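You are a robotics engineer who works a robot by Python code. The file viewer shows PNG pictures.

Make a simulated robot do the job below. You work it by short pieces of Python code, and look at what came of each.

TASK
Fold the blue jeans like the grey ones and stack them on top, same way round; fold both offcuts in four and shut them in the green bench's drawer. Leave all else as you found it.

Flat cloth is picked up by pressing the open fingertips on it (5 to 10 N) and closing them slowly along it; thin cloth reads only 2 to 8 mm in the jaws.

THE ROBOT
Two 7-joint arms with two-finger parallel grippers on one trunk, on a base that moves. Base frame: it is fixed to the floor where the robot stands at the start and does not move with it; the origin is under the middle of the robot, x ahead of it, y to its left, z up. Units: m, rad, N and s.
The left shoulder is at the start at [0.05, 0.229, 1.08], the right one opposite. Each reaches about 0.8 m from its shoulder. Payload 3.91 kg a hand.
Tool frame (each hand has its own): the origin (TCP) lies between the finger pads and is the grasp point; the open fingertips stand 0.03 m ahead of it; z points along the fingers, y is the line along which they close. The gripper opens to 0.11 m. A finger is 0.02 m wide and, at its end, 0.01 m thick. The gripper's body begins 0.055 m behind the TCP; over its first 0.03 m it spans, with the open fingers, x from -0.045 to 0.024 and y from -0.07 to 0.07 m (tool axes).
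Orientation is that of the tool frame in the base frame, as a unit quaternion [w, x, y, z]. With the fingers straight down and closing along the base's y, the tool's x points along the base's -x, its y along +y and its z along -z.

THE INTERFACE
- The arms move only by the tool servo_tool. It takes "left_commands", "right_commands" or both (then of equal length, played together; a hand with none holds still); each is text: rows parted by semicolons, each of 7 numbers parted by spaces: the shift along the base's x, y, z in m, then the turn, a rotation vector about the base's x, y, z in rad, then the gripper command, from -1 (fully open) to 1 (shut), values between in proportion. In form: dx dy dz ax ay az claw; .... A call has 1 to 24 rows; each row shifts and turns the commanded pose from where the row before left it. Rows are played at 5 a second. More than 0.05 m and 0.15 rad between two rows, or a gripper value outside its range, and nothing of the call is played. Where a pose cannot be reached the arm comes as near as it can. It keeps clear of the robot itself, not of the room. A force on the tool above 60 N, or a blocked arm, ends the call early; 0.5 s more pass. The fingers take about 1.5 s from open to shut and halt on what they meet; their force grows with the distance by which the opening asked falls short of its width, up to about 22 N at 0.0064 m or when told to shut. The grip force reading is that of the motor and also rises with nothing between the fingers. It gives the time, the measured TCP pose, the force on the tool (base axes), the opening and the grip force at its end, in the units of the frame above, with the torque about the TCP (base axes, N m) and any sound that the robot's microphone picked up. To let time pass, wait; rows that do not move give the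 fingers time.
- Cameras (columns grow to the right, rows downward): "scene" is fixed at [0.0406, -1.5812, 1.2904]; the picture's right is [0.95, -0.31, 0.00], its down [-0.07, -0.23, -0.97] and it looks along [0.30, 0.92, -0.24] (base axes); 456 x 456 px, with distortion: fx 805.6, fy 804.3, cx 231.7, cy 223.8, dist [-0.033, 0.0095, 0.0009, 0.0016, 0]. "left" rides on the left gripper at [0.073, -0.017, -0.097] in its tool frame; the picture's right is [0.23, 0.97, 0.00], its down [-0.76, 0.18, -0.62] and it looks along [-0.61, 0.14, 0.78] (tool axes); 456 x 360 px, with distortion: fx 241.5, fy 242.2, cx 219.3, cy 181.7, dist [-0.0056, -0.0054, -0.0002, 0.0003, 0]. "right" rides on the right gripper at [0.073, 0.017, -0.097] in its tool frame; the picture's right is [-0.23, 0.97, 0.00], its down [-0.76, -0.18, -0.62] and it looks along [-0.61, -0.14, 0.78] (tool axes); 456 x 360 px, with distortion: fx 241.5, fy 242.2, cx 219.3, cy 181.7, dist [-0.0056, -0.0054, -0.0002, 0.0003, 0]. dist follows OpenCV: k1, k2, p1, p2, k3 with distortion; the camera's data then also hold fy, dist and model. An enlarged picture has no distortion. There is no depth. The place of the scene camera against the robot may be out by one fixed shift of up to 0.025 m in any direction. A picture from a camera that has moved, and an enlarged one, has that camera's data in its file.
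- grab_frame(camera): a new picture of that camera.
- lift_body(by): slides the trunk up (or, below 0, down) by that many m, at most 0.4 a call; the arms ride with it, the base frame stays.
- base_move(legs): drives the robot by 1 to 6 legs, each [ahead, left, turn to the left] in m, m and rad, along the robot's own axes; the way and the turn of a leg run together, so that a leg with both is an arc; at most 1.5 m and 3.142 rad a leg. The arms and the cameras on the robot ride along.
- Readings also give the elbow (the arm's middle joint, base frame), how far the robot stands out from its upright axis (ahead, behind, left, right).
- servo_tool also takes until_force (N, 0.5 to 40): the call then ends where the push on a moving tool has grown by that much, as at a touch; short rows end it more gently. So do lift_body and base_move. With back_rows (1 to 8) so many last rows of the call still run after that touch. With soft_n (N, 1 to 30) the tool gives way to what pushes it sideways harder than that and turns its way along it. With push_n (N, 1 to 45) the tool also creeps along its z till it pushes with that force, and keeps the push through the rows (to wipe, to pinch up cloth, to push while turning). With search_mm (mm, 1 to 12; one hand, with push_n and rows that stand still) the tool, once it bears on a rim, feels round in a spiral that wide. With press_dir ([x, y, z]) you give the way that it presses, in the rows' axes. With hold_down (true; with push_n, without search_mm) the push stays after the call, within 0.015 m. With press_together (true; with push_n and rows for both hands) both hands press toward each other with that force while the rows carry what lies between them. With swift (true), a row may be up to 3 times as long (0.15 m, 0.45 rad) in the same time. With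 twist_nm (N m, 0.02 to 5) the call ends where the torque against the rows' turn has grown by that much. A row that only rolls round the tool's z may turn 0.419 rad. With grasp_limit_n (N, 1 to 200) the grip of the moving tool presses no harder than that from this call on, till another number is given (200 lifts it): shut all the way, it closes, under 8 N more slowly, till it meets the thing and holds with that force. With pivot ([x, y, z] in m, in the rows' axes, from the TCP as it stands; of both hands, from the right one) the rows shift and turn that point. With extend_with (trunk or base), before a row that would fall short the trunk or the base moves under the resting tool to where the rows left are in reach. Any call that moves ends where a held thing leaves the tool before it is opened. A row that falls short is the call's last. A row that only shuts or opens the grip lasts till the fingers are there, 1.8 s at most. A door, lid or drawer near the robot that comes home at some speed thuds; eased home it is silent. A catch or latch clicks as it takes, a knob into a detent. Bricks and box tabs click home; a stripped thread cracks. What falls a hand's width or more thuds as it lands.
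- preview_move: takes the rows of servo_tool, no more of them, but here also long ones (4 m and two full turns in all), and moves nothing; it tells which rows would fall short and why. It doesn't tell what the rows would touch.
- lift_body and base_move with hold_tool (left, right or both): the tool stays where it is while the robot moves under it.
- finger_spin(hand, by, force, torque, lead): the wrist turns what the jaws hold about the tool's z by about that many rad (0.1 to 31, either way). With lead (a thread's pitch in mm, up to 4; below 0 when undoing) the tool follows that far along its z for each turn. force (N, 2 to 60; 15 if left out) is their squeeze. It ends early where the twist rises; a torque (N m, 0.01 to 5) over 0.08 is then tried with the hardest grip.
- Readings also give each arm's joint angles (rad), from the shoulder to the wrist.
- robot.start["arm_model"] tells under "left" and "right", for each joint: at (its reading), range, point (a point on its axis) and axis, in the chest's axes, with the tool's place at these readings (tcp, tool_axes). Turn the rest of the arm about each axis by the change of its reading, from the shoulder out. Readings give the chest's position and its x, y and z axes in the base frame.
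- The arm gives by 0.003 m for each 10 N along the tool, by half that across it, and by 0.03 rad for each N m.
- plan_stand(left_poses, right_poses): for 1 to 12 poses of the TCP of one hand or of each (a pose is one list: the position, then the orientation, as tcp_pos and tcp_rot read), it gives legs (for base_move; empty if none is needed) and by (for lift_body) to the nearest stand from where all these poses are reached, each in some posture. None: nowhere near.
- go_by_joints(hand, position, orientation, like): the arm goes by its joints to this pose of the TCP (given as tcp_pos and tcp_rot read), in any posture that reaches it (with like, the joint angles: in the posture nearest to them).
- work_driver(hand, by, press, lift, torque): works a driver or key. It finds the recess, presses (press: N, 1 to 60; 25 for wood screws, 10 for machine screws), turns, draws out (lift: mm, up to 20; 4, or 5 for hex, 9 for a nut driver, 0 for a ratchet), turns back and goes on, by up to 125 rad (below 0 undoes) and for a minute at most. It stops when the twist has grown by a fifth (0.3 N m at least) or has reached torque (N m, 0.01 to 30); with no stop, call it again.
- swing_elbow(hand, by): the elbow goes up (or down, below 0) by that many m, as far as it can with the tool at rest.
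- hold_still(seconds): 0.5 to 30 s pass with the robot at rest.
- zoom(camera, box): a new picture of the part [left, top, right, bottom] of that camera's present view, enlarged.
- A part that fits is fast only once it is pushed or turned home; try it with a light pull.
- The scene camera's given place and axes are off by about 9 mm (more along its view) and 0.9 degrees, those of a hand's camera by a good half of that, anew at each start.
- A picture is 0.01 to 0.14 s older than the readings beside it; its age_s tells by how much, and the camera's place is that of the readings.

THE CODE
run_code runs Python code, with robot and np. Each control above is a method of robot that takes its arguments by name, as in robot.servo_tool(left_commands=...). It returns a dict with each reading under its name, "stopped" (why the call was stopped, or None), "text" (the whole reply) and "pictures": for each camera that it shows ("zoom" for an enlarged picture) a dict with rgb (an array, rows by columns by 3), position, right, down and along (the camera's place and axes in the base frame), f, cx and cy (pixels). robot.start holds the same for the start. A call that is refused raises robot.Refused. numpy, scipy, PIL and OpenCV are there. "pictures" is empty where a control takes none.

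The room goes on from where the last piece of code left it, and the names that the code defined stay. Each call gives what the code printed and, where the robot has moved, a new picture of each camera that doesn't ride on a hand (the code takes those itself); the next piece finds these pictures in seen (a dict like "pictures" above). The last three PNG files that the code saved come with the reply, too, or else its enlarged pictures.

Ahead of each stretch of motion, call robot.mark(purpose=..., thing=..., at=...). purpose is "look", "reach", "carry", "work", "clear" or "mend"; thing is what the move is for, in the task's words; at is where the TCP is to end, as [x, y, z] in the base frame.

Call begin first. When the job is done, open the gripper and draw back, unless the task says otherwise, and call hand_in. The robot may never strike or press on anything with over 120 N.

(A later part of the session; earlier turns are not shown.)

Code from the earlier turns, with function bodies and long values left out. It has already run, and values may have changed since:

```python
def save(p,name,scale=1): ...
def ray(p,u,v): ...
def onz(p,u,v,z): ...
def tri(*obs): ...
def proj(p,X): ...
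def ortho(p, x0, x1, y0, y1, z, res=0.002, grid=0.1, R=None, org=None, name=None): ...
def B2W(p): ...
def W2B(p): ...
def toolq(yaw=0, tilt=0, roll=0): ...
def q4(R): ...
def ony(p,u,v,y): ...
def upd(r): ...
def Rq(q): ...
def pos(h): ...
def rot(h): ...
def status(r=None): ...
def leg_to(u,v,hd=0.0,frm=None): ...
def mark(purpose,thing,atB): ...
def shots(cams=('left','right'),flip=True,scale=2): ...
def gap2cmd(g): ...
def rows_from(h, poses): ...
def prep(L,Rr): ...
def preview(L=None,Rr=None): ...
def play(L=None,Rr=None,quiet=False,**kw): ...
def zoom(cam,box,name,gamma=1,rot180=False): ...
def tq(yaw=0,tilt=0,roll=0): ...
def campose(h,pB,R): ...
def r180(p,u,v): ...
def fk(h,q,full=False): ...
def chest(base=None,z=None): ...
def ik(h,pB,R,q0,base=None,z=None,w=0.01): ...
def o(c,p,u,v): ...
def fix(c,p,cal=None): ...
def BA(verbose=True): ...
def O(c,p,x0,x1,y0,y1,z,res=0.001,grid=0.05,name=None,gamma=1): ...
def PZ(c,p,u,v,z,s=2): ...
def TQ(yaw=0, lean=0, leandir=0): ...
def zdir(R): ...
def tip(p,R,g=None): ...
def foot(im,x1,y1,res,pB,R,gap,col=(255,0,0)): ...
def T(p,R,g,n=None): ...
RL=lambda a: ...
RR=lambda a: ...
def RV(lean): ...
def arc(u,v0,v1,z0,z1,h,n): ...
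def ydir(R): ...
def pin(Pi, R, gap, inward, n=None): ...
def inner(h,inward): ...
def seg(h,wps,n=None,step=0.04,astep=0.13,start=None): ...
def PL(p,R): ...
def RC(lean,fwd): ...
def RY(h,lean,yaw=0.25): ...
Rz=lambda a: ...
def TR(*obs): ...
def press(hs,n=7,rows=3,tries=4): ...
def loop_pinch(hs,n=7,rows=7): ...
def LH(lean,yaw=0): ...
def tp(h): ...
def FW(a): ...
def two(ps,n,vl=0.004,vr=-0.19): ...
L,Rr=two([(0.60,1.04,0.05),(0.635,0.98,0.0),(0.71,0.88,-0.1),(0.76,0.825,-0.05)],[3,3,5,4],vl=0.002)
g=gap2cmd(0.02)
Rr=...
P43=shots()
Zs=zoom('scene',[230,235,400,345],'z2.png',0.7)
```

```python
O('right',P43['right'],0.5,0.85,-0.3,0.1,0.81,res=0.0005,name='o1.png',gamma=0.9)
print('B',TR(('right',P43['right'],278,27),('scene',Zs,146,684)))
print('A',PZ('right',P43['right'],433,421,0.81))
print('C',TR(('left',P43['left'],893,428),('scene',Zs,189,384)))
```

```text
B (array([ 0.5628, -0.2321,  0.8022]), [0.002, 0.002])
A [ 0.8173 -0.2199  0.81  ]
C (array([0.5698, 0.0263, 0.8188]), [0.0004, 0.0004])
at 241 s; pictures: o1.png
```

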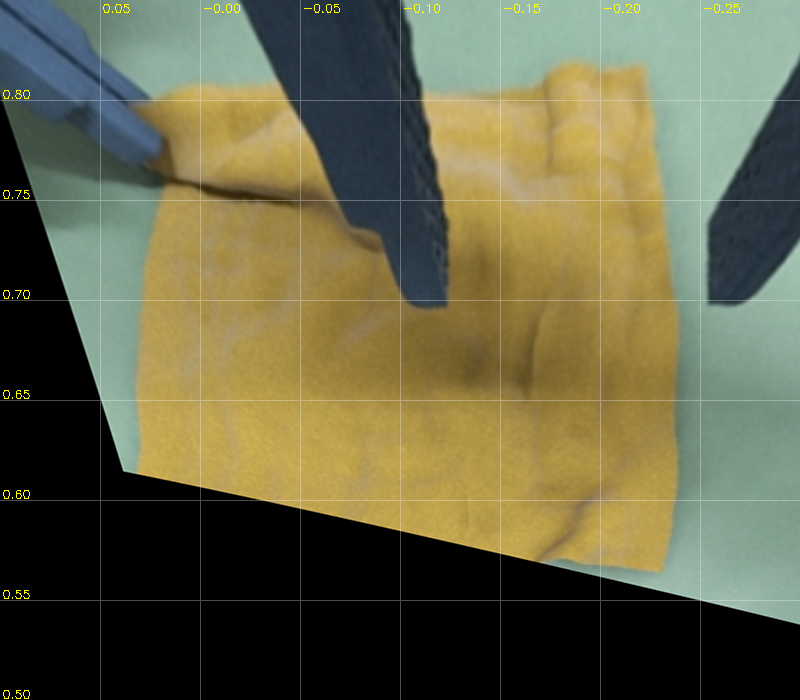

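```python
mark('reach','yellow offcut',[0.777,-0.205,0.833])
g=gap2cmd(0.04)
Rr=seg('right',[T([0.775,-0.205,0.86],TQ(-1.571),g,11),T([0.777,-0.205,0.807],TQ(-1.571),g,3)])
L=seg('left',[T([0.782,0.008,0.83],FW(0.0)*LH(0.45),1,11)])
preview(L,Rr)
play(L,Rr,quiet=True)
press(['right'],7)
P44=shots(('right',));save(P44['right'],'a.png',2)
mark('work','yellow offcut',[0.59,-0.21,0.845])
r=loop_pinch(['right'])
P44=shots(('right',))
Zs=zoom('scene',[340,270,430,350],'z2.png',0.7)
```

```text
every row is in reach
right pressed [ 0.7778 -0.2041  0.8336] F [-0.9 -1.4  8.2] T [ 0.101 -0.219 -0.01 ]
stopped: None | t 252.6 | extra: ["right joints allow a turn about the tool's z of: [4.014, -1.92]", 'stops so far: 2']
left pos [0.7816 0.0211 0.8581] z [ 0.   -0.44 -0.9 ] y [-1. -0. -0.] F [-0.2 -0.4  0.2] gap 0.0018 gf 21.9 q [ 1.5   0.38 -1.62  0.77 -1.13  1.31 -1.27]
right pos [ 0.7784 -0.204   0.8335] z [ 0.  0. -1.] y [ 1. -0.  0.] F [-0.4 -0.8  7.9] gap 0.0029 gf 3.3 q [ 1.55  0.03 -1.82  0.6  -1.38  1.4  -1.  ]
base [ 0.1561 -0.1354] 0.006 chest z 1.0798 out [0.68, 0.3, 0.38, 0.3]
at 253 s; pictures: scene, a.png, right.png, z2.png
```

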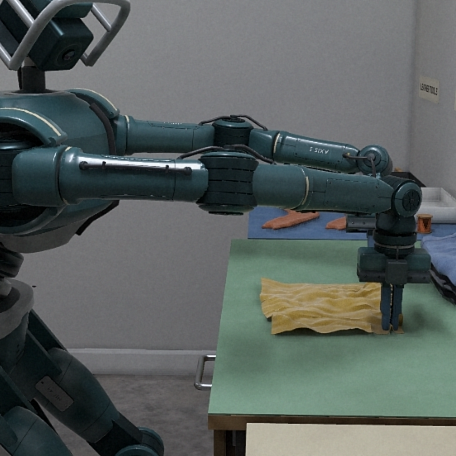

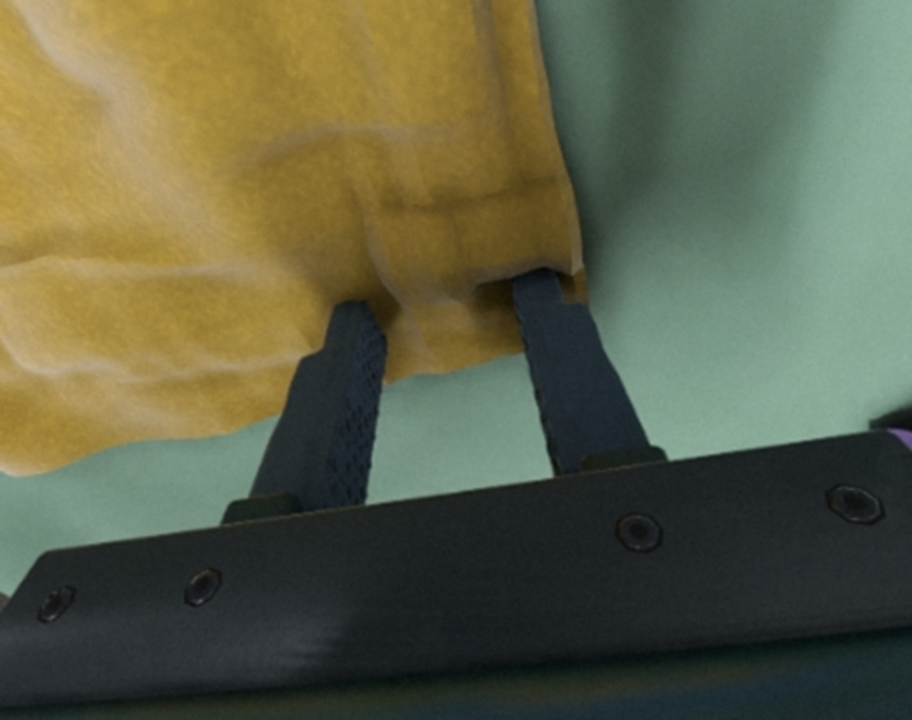

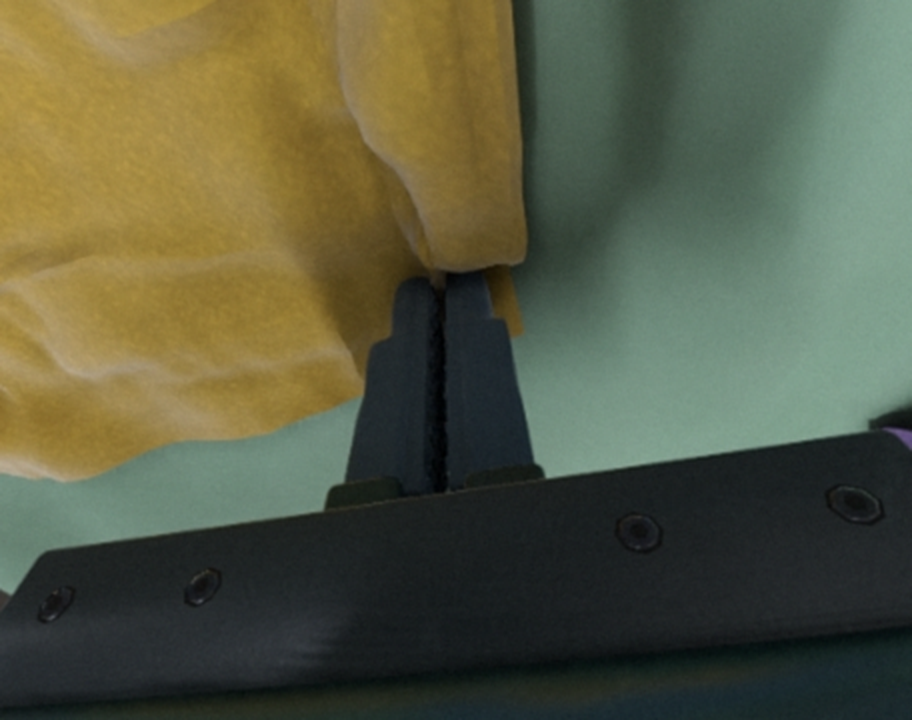

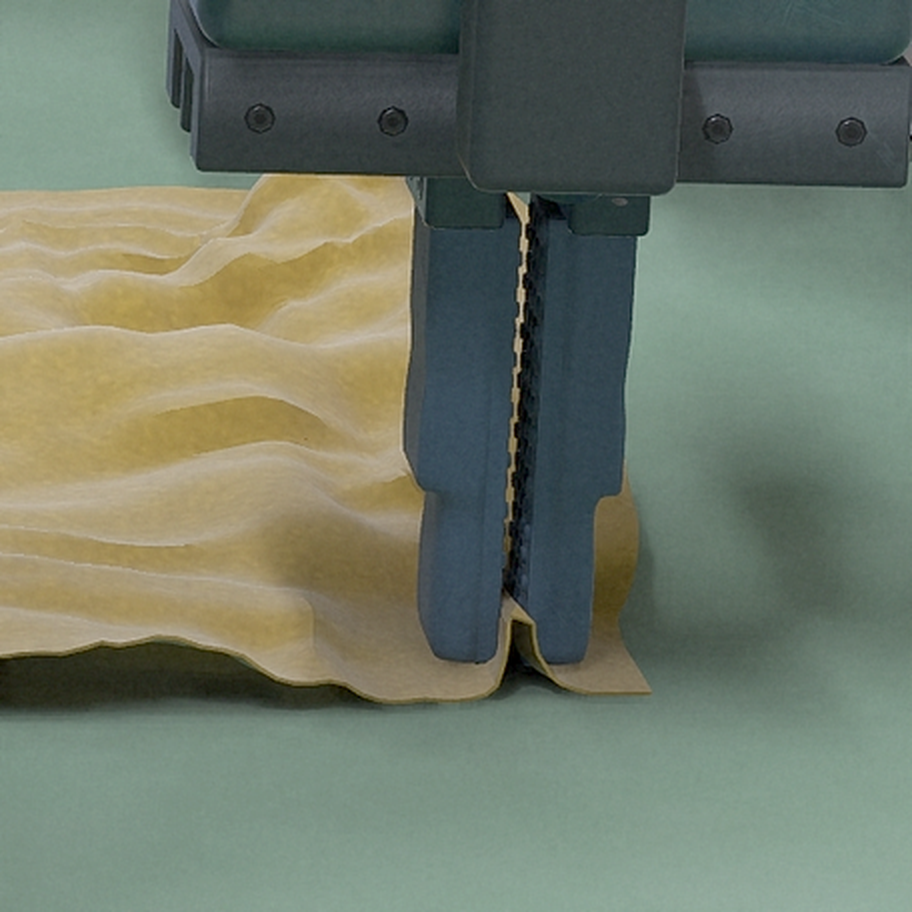

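```python
def hold2(pl,pr,f,n): return T(pl,FW(f)*LH(0.4),1,n),T(pr,FW(f)*TQ(-1.571),1,n)
W=[hold2([0.775,0.008,0.865],[0.768,-0.205,0.845],0.1,3),hold2([0.735,0.008,0.905],[0.737,-0.207,0.882],0.3,3),hold2([0.68,0.008,0.905],[0.695,-0.209,0.885],0.55,3),hold2([0.635,0.008,0.87],[0.655,-0.21,0.86],0.75,3)]
L=seg('left',[w[0] for w in W]);Rr=seg('right',[w[1] for w in W])
preview(L,Rr)
r=play(L,Rr)
P45=shots()
Zs=zoom('scene',[230,235,380,355],'z2.png',0.7)
```

```text
every row is in reach
stopped: None | t 255.5 | extra: ["left joints allow a turn about the tool's z of: [3.316, -4.538]", "right joints allow a turn about the tool's z of: [3.491, -3.665]", 'stops so far: 2']
left pos [0.6168 0.0184 0.8906] z [ 0.62 -0.38 -0.68] y [-0.74 -0.   -0.68] F [-0.1 -0.5  0. ] gap 0.0018 gf 22.3 q [ 1.6   1.05 -1.83  2.24 -2.38  0.79 -0.2 ]
right pos [ 0.6333 -0.2105  0.8779] z [ 0.68  0.   -0.74] y [0.74 0.   0.68] F [ 0.1 -2.6 -2. ] gap 0.0022 gf 21.5 q [ 1.83  0.47 -2.06  2.1  -2.33  1.26  0.31]
base [ 0.1561 -0.1354] 0.006 chest z 1.079 out [0.5, 0.3, 0.55, 0.42]
at 256 s; pictures: scene, left.png, right.png, z2.png
```

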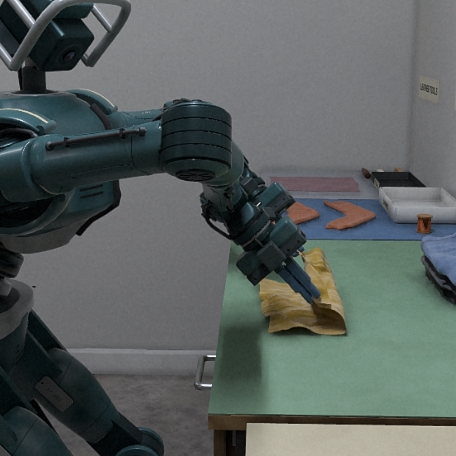

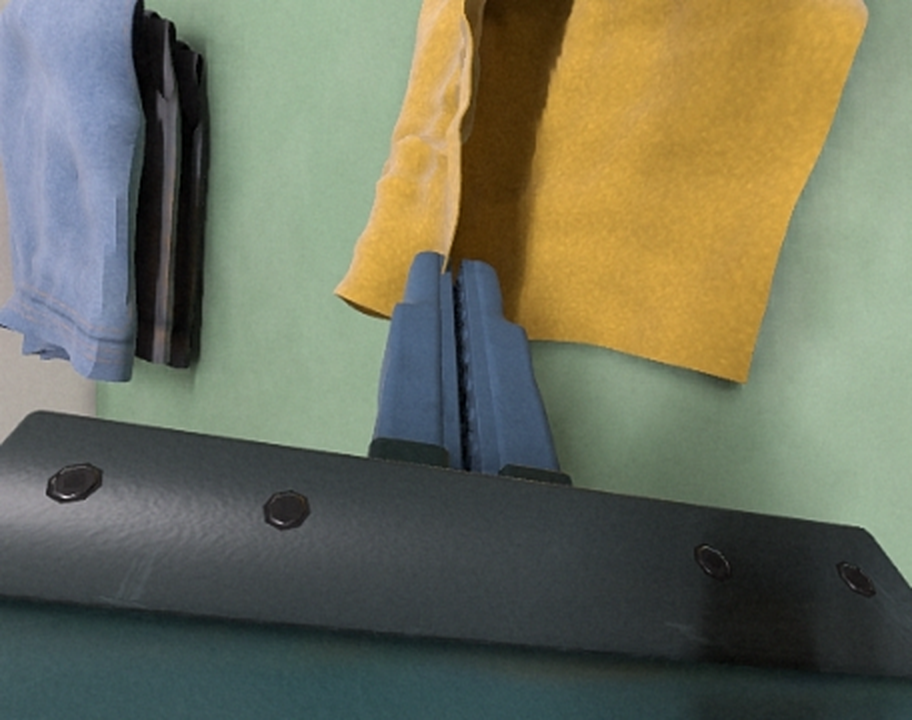

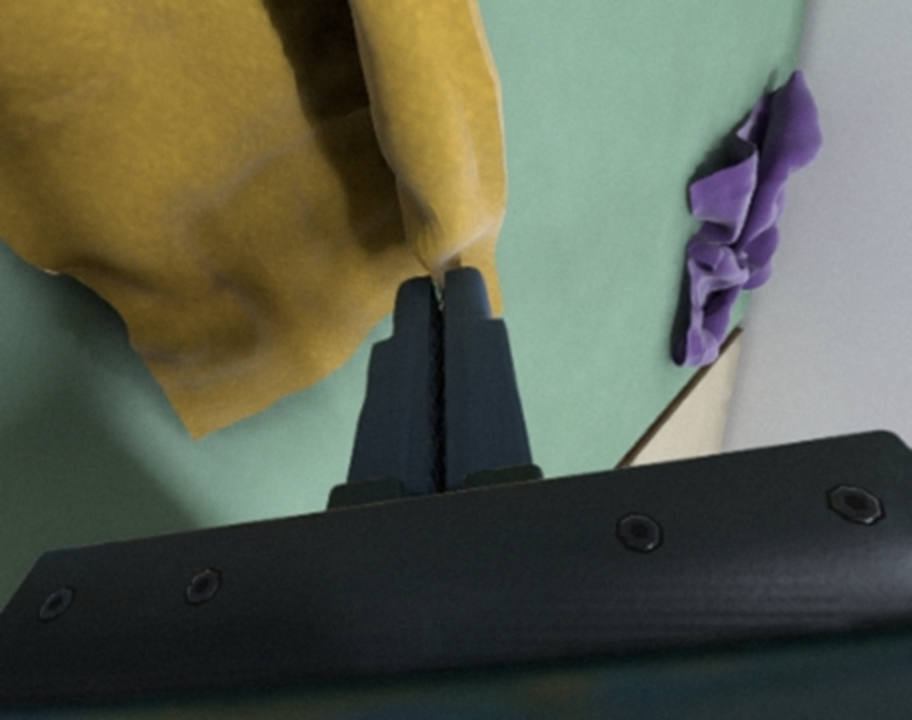

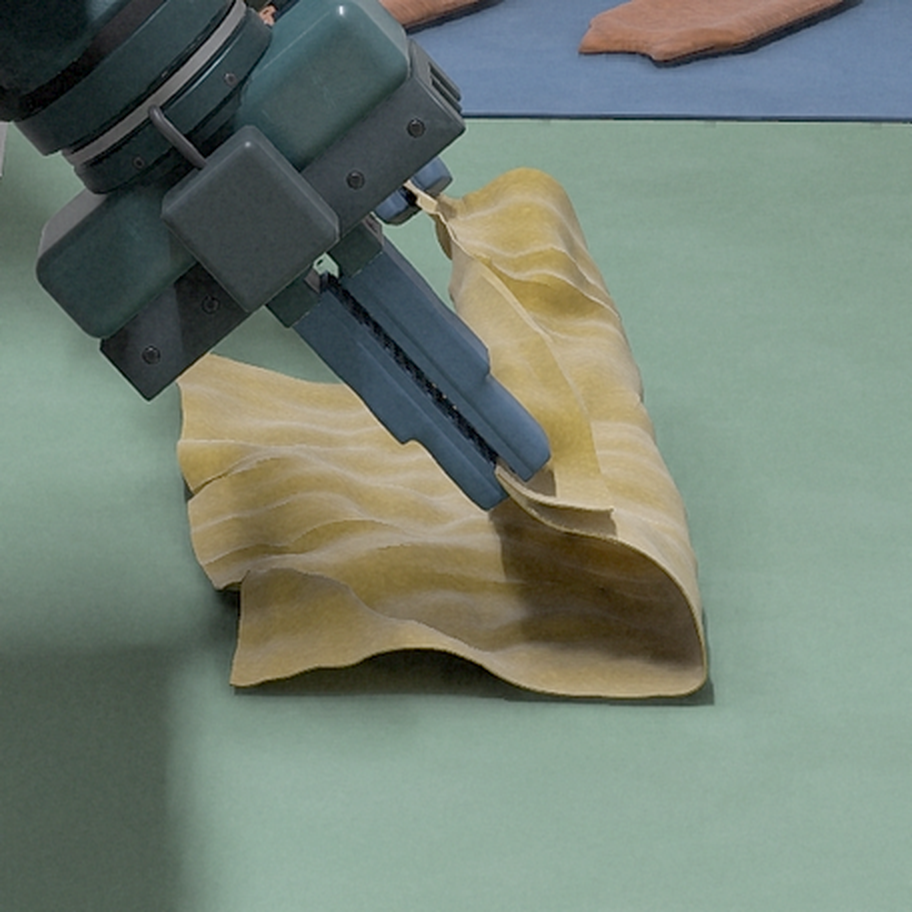

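```python
B=TR(('right',P45['right'],197,440),('scene',Zs,231,684));C=TR(('left',P45['left'],746,383),('scene',Zs,205,352));print(B,C)
print([PZ('left',P45['left'],746,383,z) for z in(0.805,0.815)],[PZ('left',P45['left'],u,v,0.812) for u,v in[(790,220),(868,10)]])
```

```text
(array([ 0.5765, -0.24  ,  0.8059]), [0.0017, 0.0017]) (array([0.5613, 0.0175, 0.8182]), [0.0059, 0.0059])
[array([0.5557, 0.0193, 0.805 ]), array([0.5554, 0.0178, 0.815 ])] [array([ 0.5602, -0.0306,  0.812 ]), array([ 0.5602, -0.0849,  0.812 ])]
at 256 s; pictures: none, as the robot has not moved
```

```python
W=[hold2([0.598,0.004,0.845],[0.632,-0.214,0.84],0.85,3),hold2([0.577,0.001,0.826],[0.617,-0.217,0.822],0.9,3)]
L=seg('left',[w[0] for w in W]);Rr=seg('right',[w[1] for w in W])
preview(L,Rr)
r=play(L,Rr)
Zs=zoom('scene',[230,235,380,355],'z1.png',0.7)
pr=pos('right');y=ydir(rot('right'));upv=y*np.sign(y[2]);g=gap2cmd(0.04)
mark('clear','yellow offcut',[0.60,-0.22,0.92])
Rr=seg('right',[(pr+upv*0.018,None,g,3),(pr+upv*0.018+[-0.045,0,0.012],FW(0.7)*TQ(-1.571),g,3),T([0.575,-0.22,0.88],FW(0.35)*TQ(-1.571),g,3)])
r=play(None,Rr)
P46=shots()
Zs=zoom('scene',[230,235,380,355],'z2.png',0.7)
```

```text
every row is in reach
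stopped: None | t 257.7 | extra: ["left joints allow a turn about the tool's z of: [2.618, -3.491]", "right joints allow a turn about the tool's z of: [2.793, -4.014]", 'stops so far: 2']
left pos [0.5545 0.014  0.8432] z [ 0.72 -0.39 -0.57] y [-0.62  0.   -0.79] F [-0.2 -0.7  0. ] gap 0.0018 gf 21.9 q [ 0.42  1.04 -0.9   2.43 -2.86  0.95 -0.43]
right pos [ 0.594  -0.2166  0.8407] z [ 0.78 -0.   -0.62] y [0.62 0.   0.78] F [-0.1 -3.  -2.7] gap 0.0022 gf 21.9 q [ 1.7   0.43 -2.17  2.23 -2.69  1.46  0.56]
base [ 0.1561 -0.1354] 0.006 chest z 1.0801 out [0.47, 0.3, 0.56, 0.41]
stopped: None | t 259.8 | extra: ["right joints allow a turn about the tool's z of: [2.967, -2.967]", 'stops so far: 2']
left pos [0.5544 0.0141 0.8431] z [ 0.72 -0.39 -0.57] y [-0.62 -0.   -0.79] F [-0.1 -0.7  0. ] gap 0.0018 gf 22.1 q [ 0.42  1.04 -0.9   2.43 -2.86  0.94 -0.43]
right pos [ 0.5644 -0.2204  0.9079] z [ 0.35 -0.   -0.94] y [0.94 0.   0.35] F [-0.  -1.4 -1.8] gap 0.0398 gf 0.0 q [ 1.9   0.56 -1.9   2.16 -1.78  1.31  0.06]
base [ 0.1561 -0.1354] 0.006 chest z 1.0811 out [0.45, 0.3, 0.56, 0.44]
at 260 s; pictures: scene, left.png, right.png, z2.png
```

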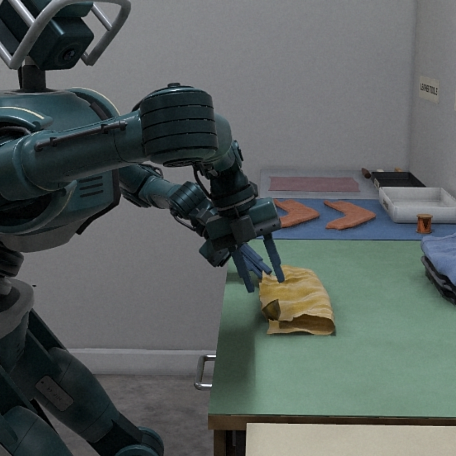

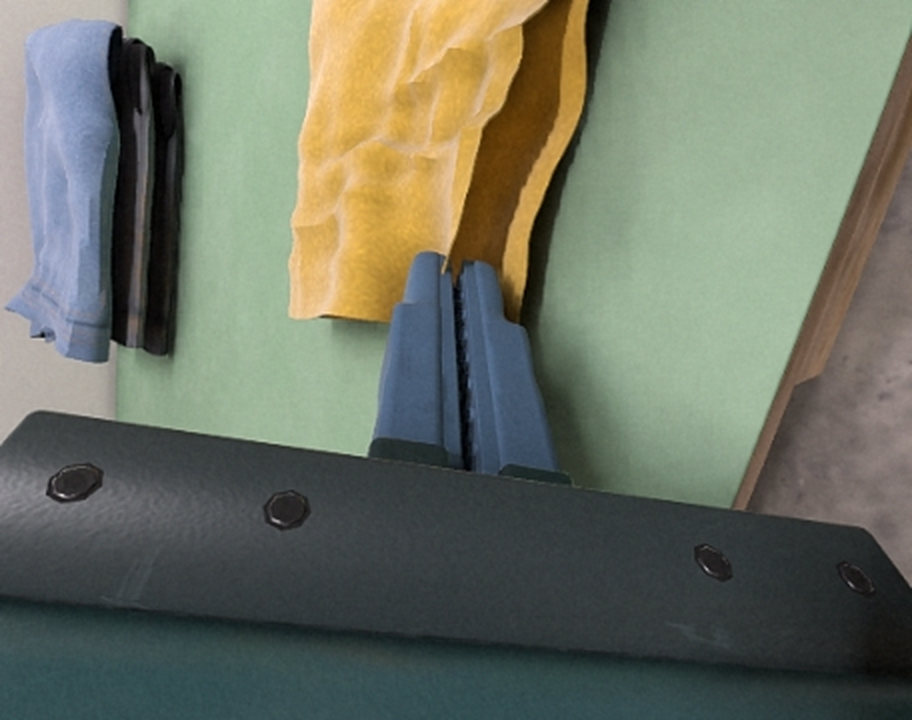

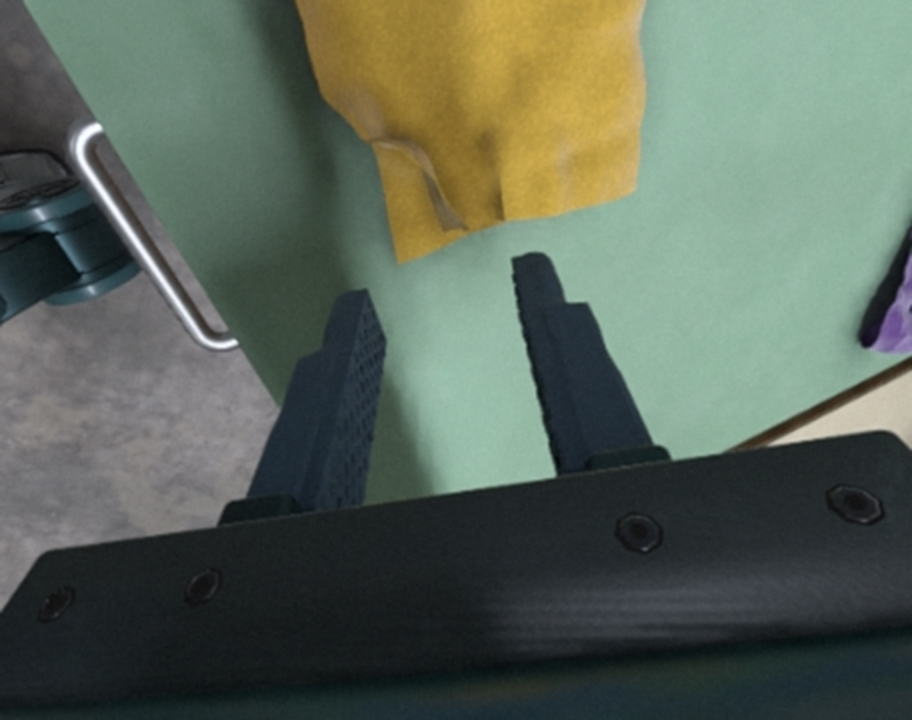

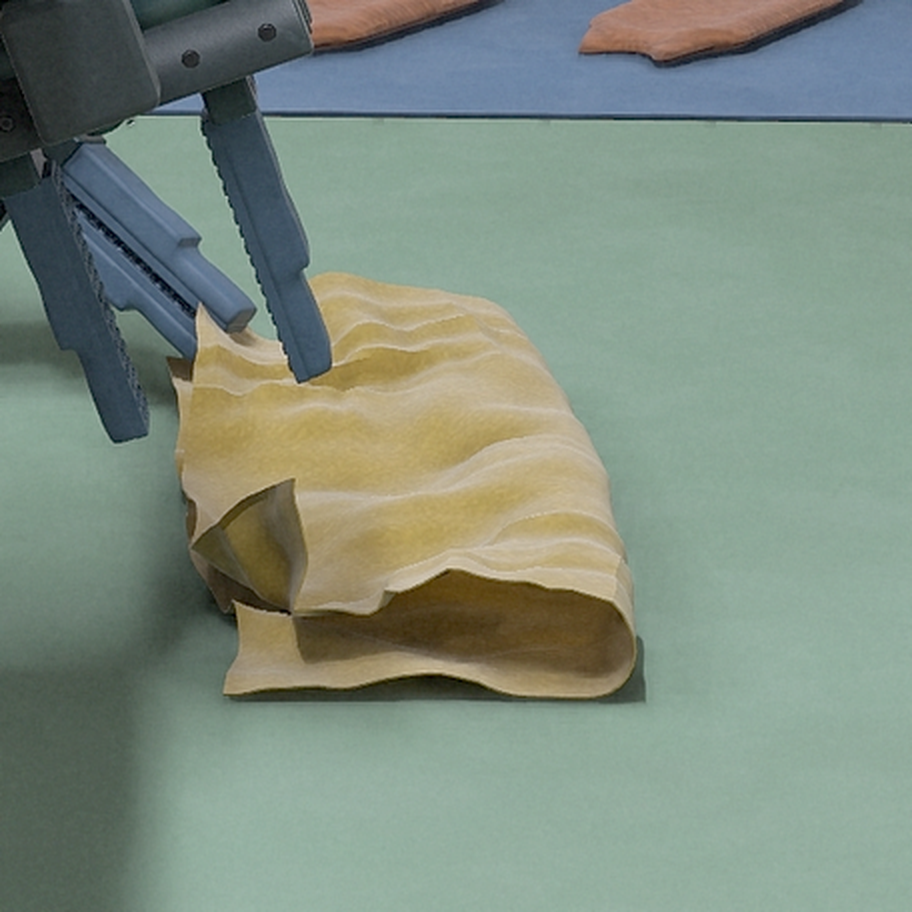

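```python
mark('work','yellow offcut',[0.56,-0.222,0.835])
Rv=FW(0.05)*TQ(-1.571);g=gap2cmd(0.04)
Rr=seg('right',[T([0.597,-0.222,0.872],Rv,g,3),T([0.595,-0.222,0.838],Rv,g,2),T([0.572,-0.222,0.818],Rv,g,3),T([0.563,-0.222,0.804],Rv,g,2),(None,None,g,1),T([0.556,-0.225,0.85],Rv,g,2)])
pl=pos('left');y=ydir(rot('left'));upv=y*np.sign(y[2]);gl=gap2cmd(0.03)
L=seg('left',[(None,None,1,11),(pl+upv*0.012,None,gl,2)])
preview(L,Rr)
r=play(L,Rr)
g10=gap2cmd(0.095)
L=seg('left',[(pos('left')+[-0.02,0.02,0.03],FW(0.7)*LH(0.4),gl,2),T([0.60,-0.03,0.92],FW(0.2)*LH(0.5),g10,4),T([0.63,-0.095,0.88],LH(0.55),g10,3)])
Rr=seg('right',[T([0.61,-0.29,0.91],RV(0.3),gap2cmd(0.06),12)])
preview(L,Rr)
r=play(L,Rr)
P47=shots()
Zs=zoom('scene',[230,235,380,355],'z2.png',0.7)
```

```text
every row is in reach
stopped: None | t 262.9 | extra: ["left joints allow a turn about the tool's z of: [2.618, -3.491]", "right joints allow a turn about the tool's z of: [3.142, -2.793]", 'stops so far: 2']
left pos [0.5629 0.0138 0.8524] z [ 0.72 -0.39 -0.57] y [-0.62 -0.   -0.79] F [-0.2 -0.5  0.2] gap 0.0298 gf 0.2 q [ 0.46  1.03 -0.89  2.42 -2.81  0.96 -0.45]
right pos [ 0.5538 -0.2257  0.8804] z [ 0.05  0.   -1.  ] y [ 1.   -0.01  0.05] F [-0.5 -0.5 -0.7] gap 0.0398 gf 0.1 q [ 1.82  0.56 -1.89  2.   -1.5   1.31 -0.15]
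base [ 0.1561 -0.1354] 0.006 chest z 1.0798 out [0.45, 0.3, 0.55, 0.44]
every row is in reach
stopped: None | t 265.9 | extra: ["left joints allow a turn about the tool's z of: [2.443, -3.665]", "right joints allow a turn about the tool's z of: [5.585, -0.698]", 'stops so far: 2']
left pos [ 0.6295 -0.0795  0.9057] z [-0.   -0.52 -0.85] y [-1.  0. -0.] F [-0.3 -0.1  0.5] gap 0.0952 gf 0.1 q [ 1.06  0.5  -0.91  1.7  -1.68  1.53 -0.57]
right pos [ 0.6102 -0.2981  0.939 ] z [-0.    0.3  -0.95] y [-0.    0.95  0.3 ] F [-0.7  0.2 -0.2] gap 0.061 gf 0.1 q [ 1.77  0.88 -1.7   1.83 -1.26  1.32 -2.22]
base [ 0.1561 -0.1354] 0.006 chest z 1.0797 out [0.54, 0.3, 0.44, 0.52]
at 266 s; pictures: scene, left.png, right.png, z2.png
```

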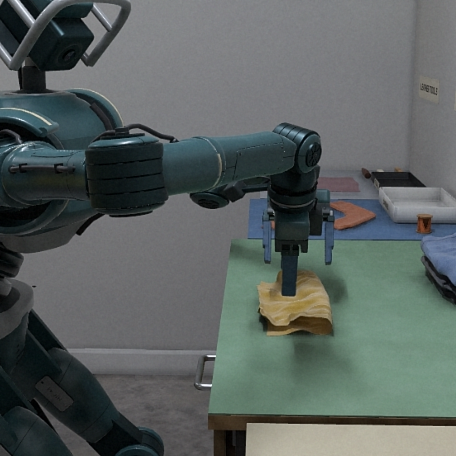

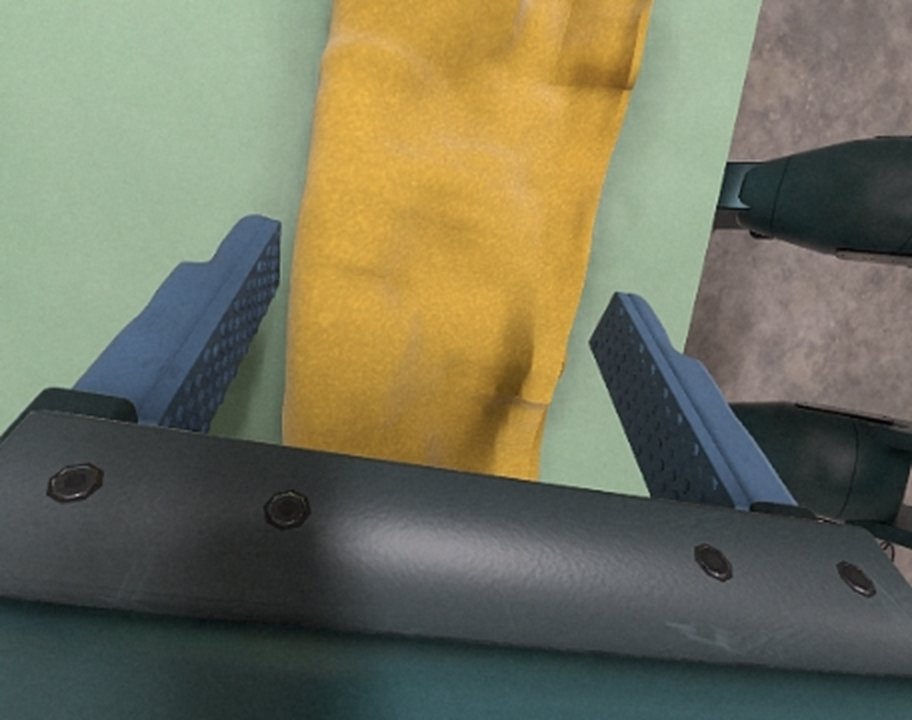

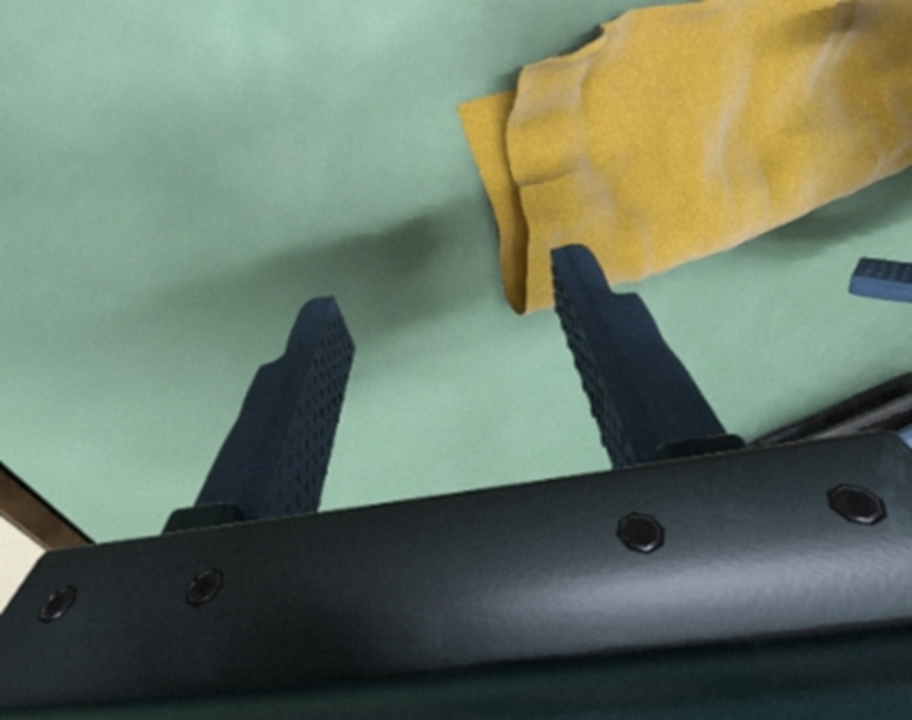

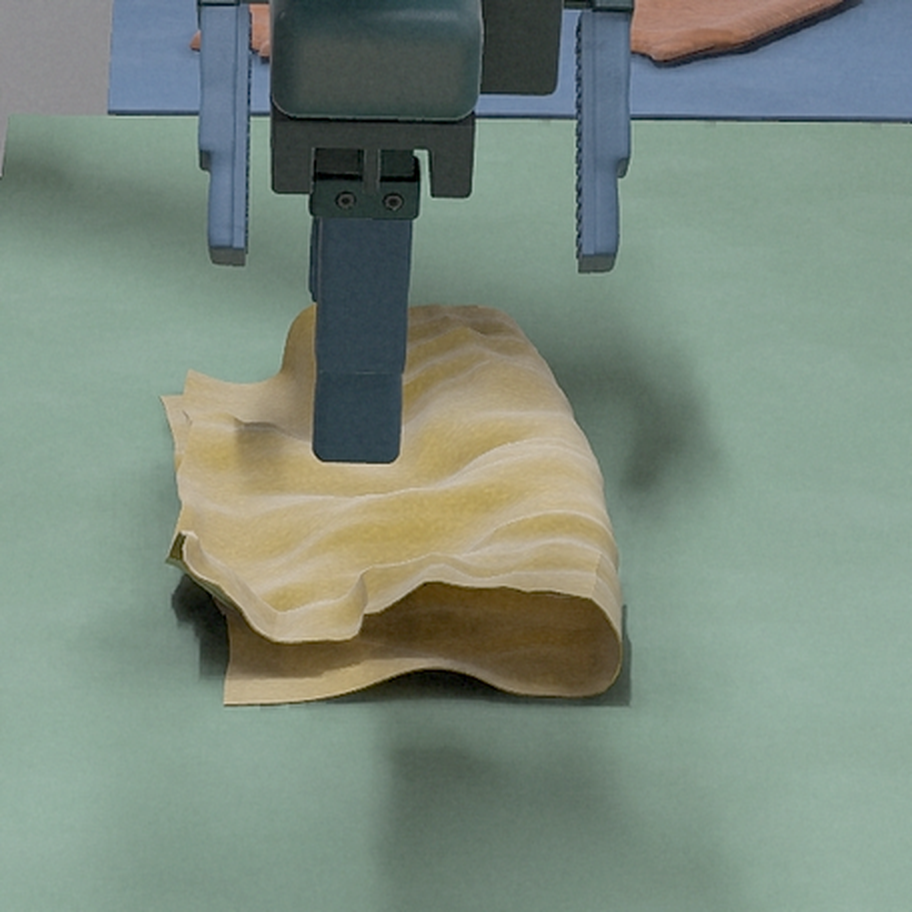

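```python
print([PZ('right',P47['right'],u,v,z) for u,v,z in[(459,107,0.804),(503,280,0.805),(522,314,0.82),(521,68,0.83)]])
mark('work','yellow offcut',[0.626,-0.10,0.835])
g9=gap2cmd(0.088)
play(seg('left',[T([0.626,-0.117,0.845],LH(0.55),g9,2),T([0.626,-0.117,0.812],LH(0.55),g9,3)]),None,quiet=True)
press(['left'],8)
P48=shots()
Zs=zoom('scene',[245,265,355,350],'z2.png',0.7)
```

```text
[array([ 0.5845, -0.2436,  0.804 ]), array([ 0.6758, -0.2359,  0.805 ]), array([ 0.6917, -0.2331,  0.82  ]), array([ 0.5726, -0.2235,  0.83  ])]
left pressed [ 0.6268 -0.1057  0.8337] F [-0.7  1.8  7.7] T [-0.01   0.028  0.01 ]
at 268 s; pictures: scene, left.png, right.png, z2.png
```

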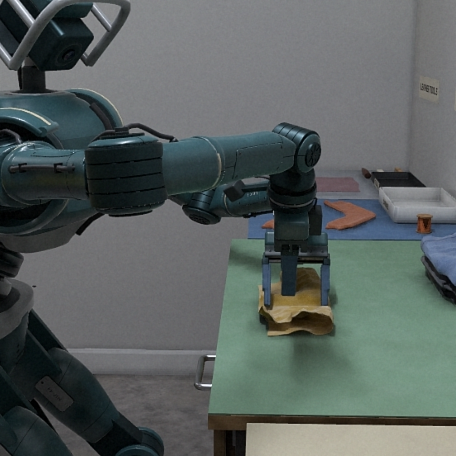

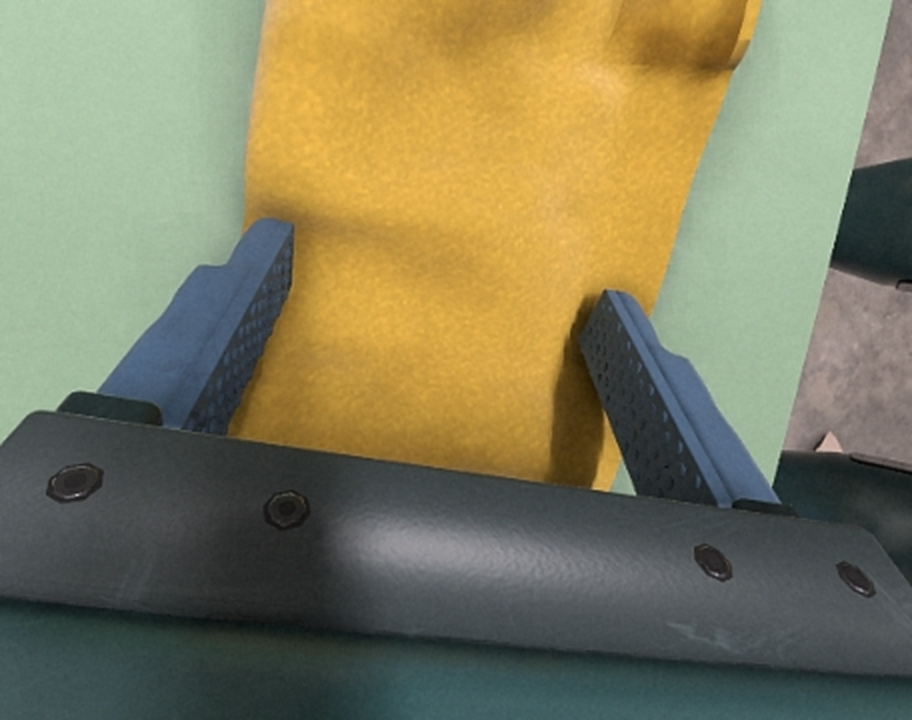

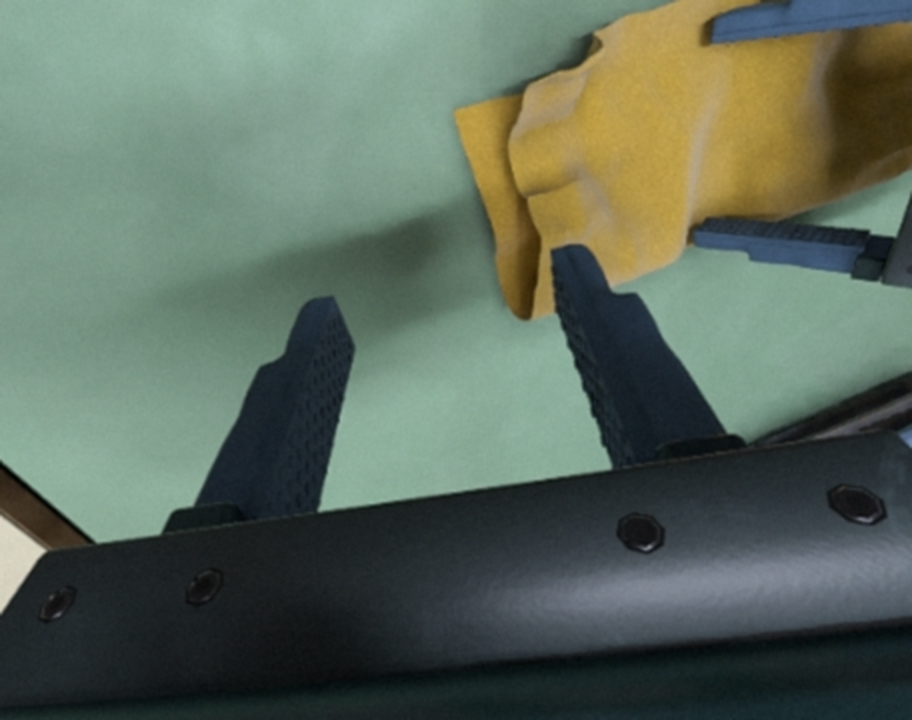

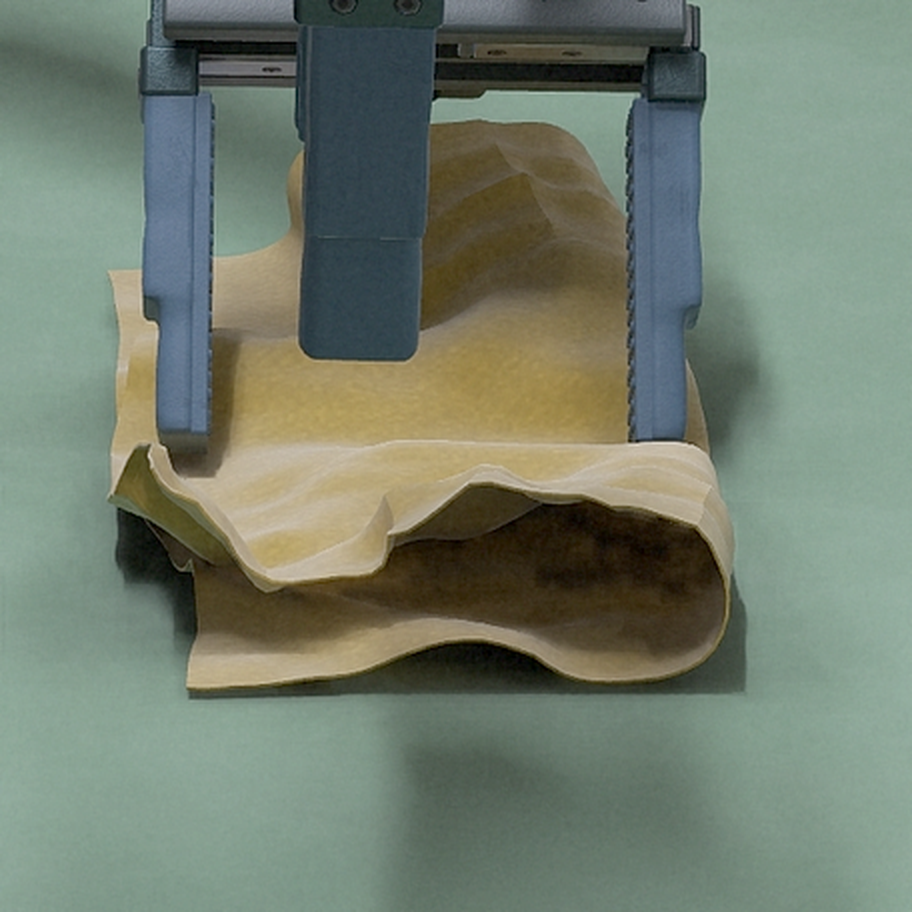

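```python
import inspect
p=shots(['left','right'])
```

```text
at 268 s; pictures: left.png, right.png
```

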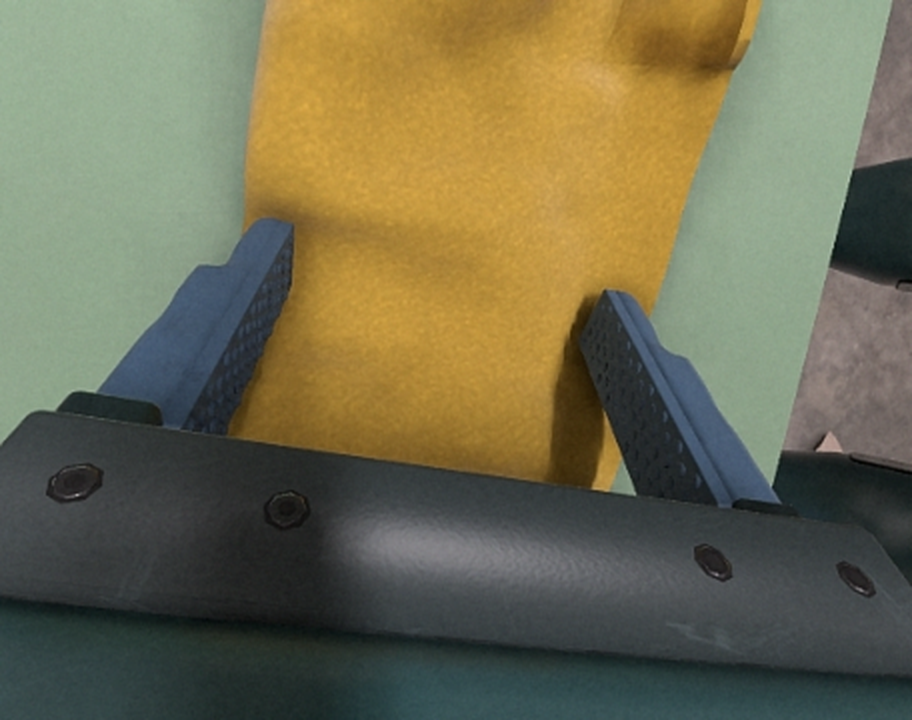

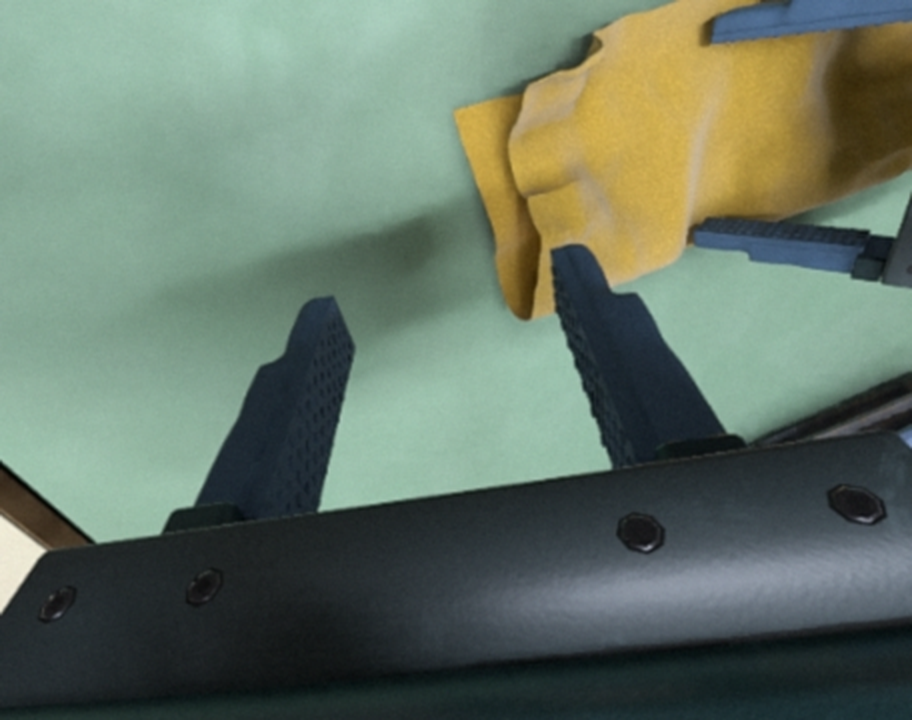

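```python
status()
z1=zoom('right',[200,20,340,170],'z1.png',0.8)
im=O('right',p['right'],0.5,0.75,-0.3,0.0,0.806,res=0.0004,grid=0.02,name='o1.png')
s=robot.grab_frame(camera='scene')['pictures']['scene'];save(s,'scene.png',2)
```

```text
left pos [ 0.6268 -0.1057  0.8337] z [ 0.01 -0.53 -0.85] y [-1. -0. -0.] F [-0.7  1.8  7.7] gap 0.0882 gf 0.0 q [ 0.95  0.46 -0.99  1.65 -1.8   1.38 -0.61]
right pos [ 0.6099 -0.2979  0.939 ] z [-0.    0.3  -0.95] y [-0.    0.95  0.3 ] F [-0.6  0.1 -0.3] gap 0.061 gf 0.0 q [ 1.77  0.88 -1.7   1.83 -1.26  1.32 -2.22]
base [ 0.1561 -0.1354] 0.006 chest z 1.0798 out [0.53, 0.3, 0.42, 0.52]
at 268 s; pictures: z1.png, o1.png, scene.png
```

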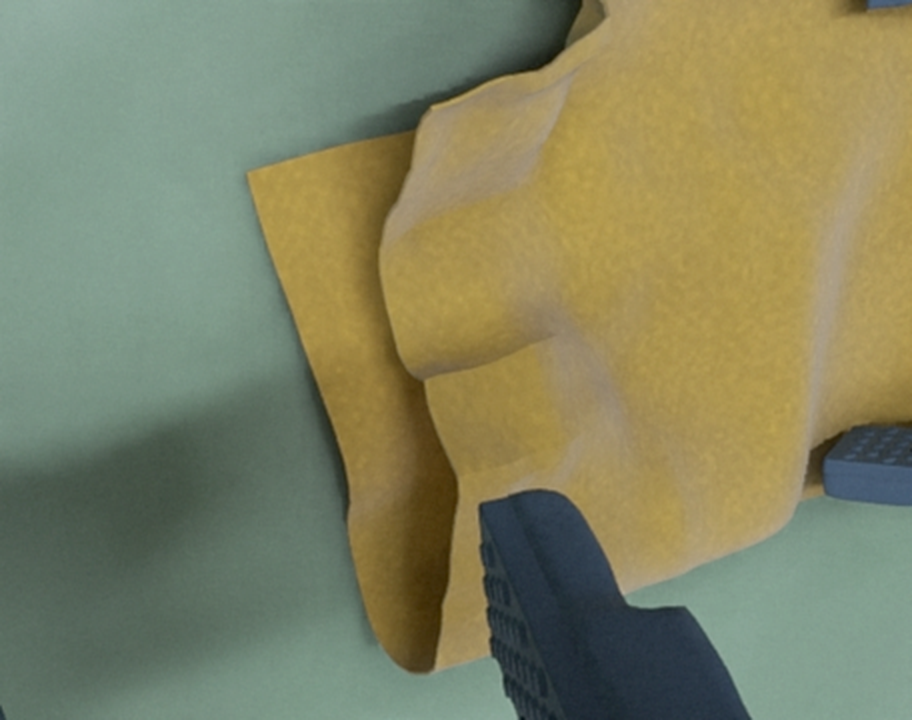

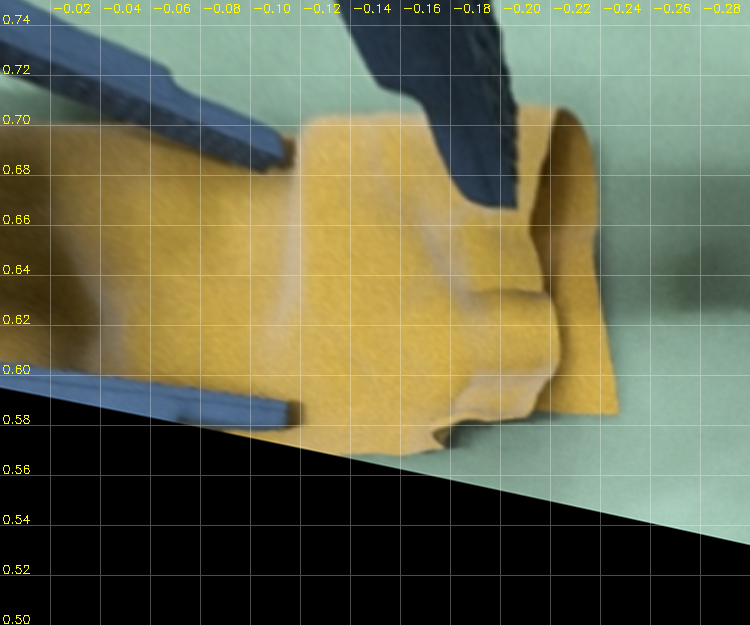

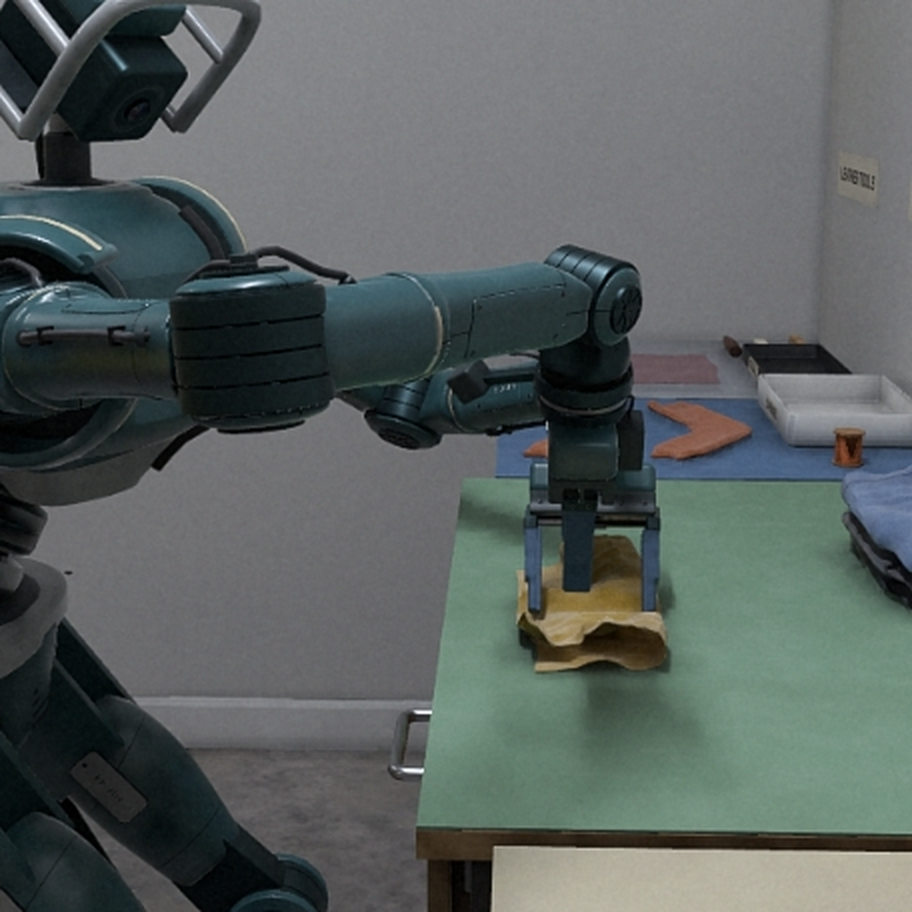

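```python
zs=zoom('scene',[250,270,350,350],'zs.png',0.7)
print(zs['rgb'].shape)
```

```text
(456, 456, 3)
at 268 s; pictures: zs.png
```

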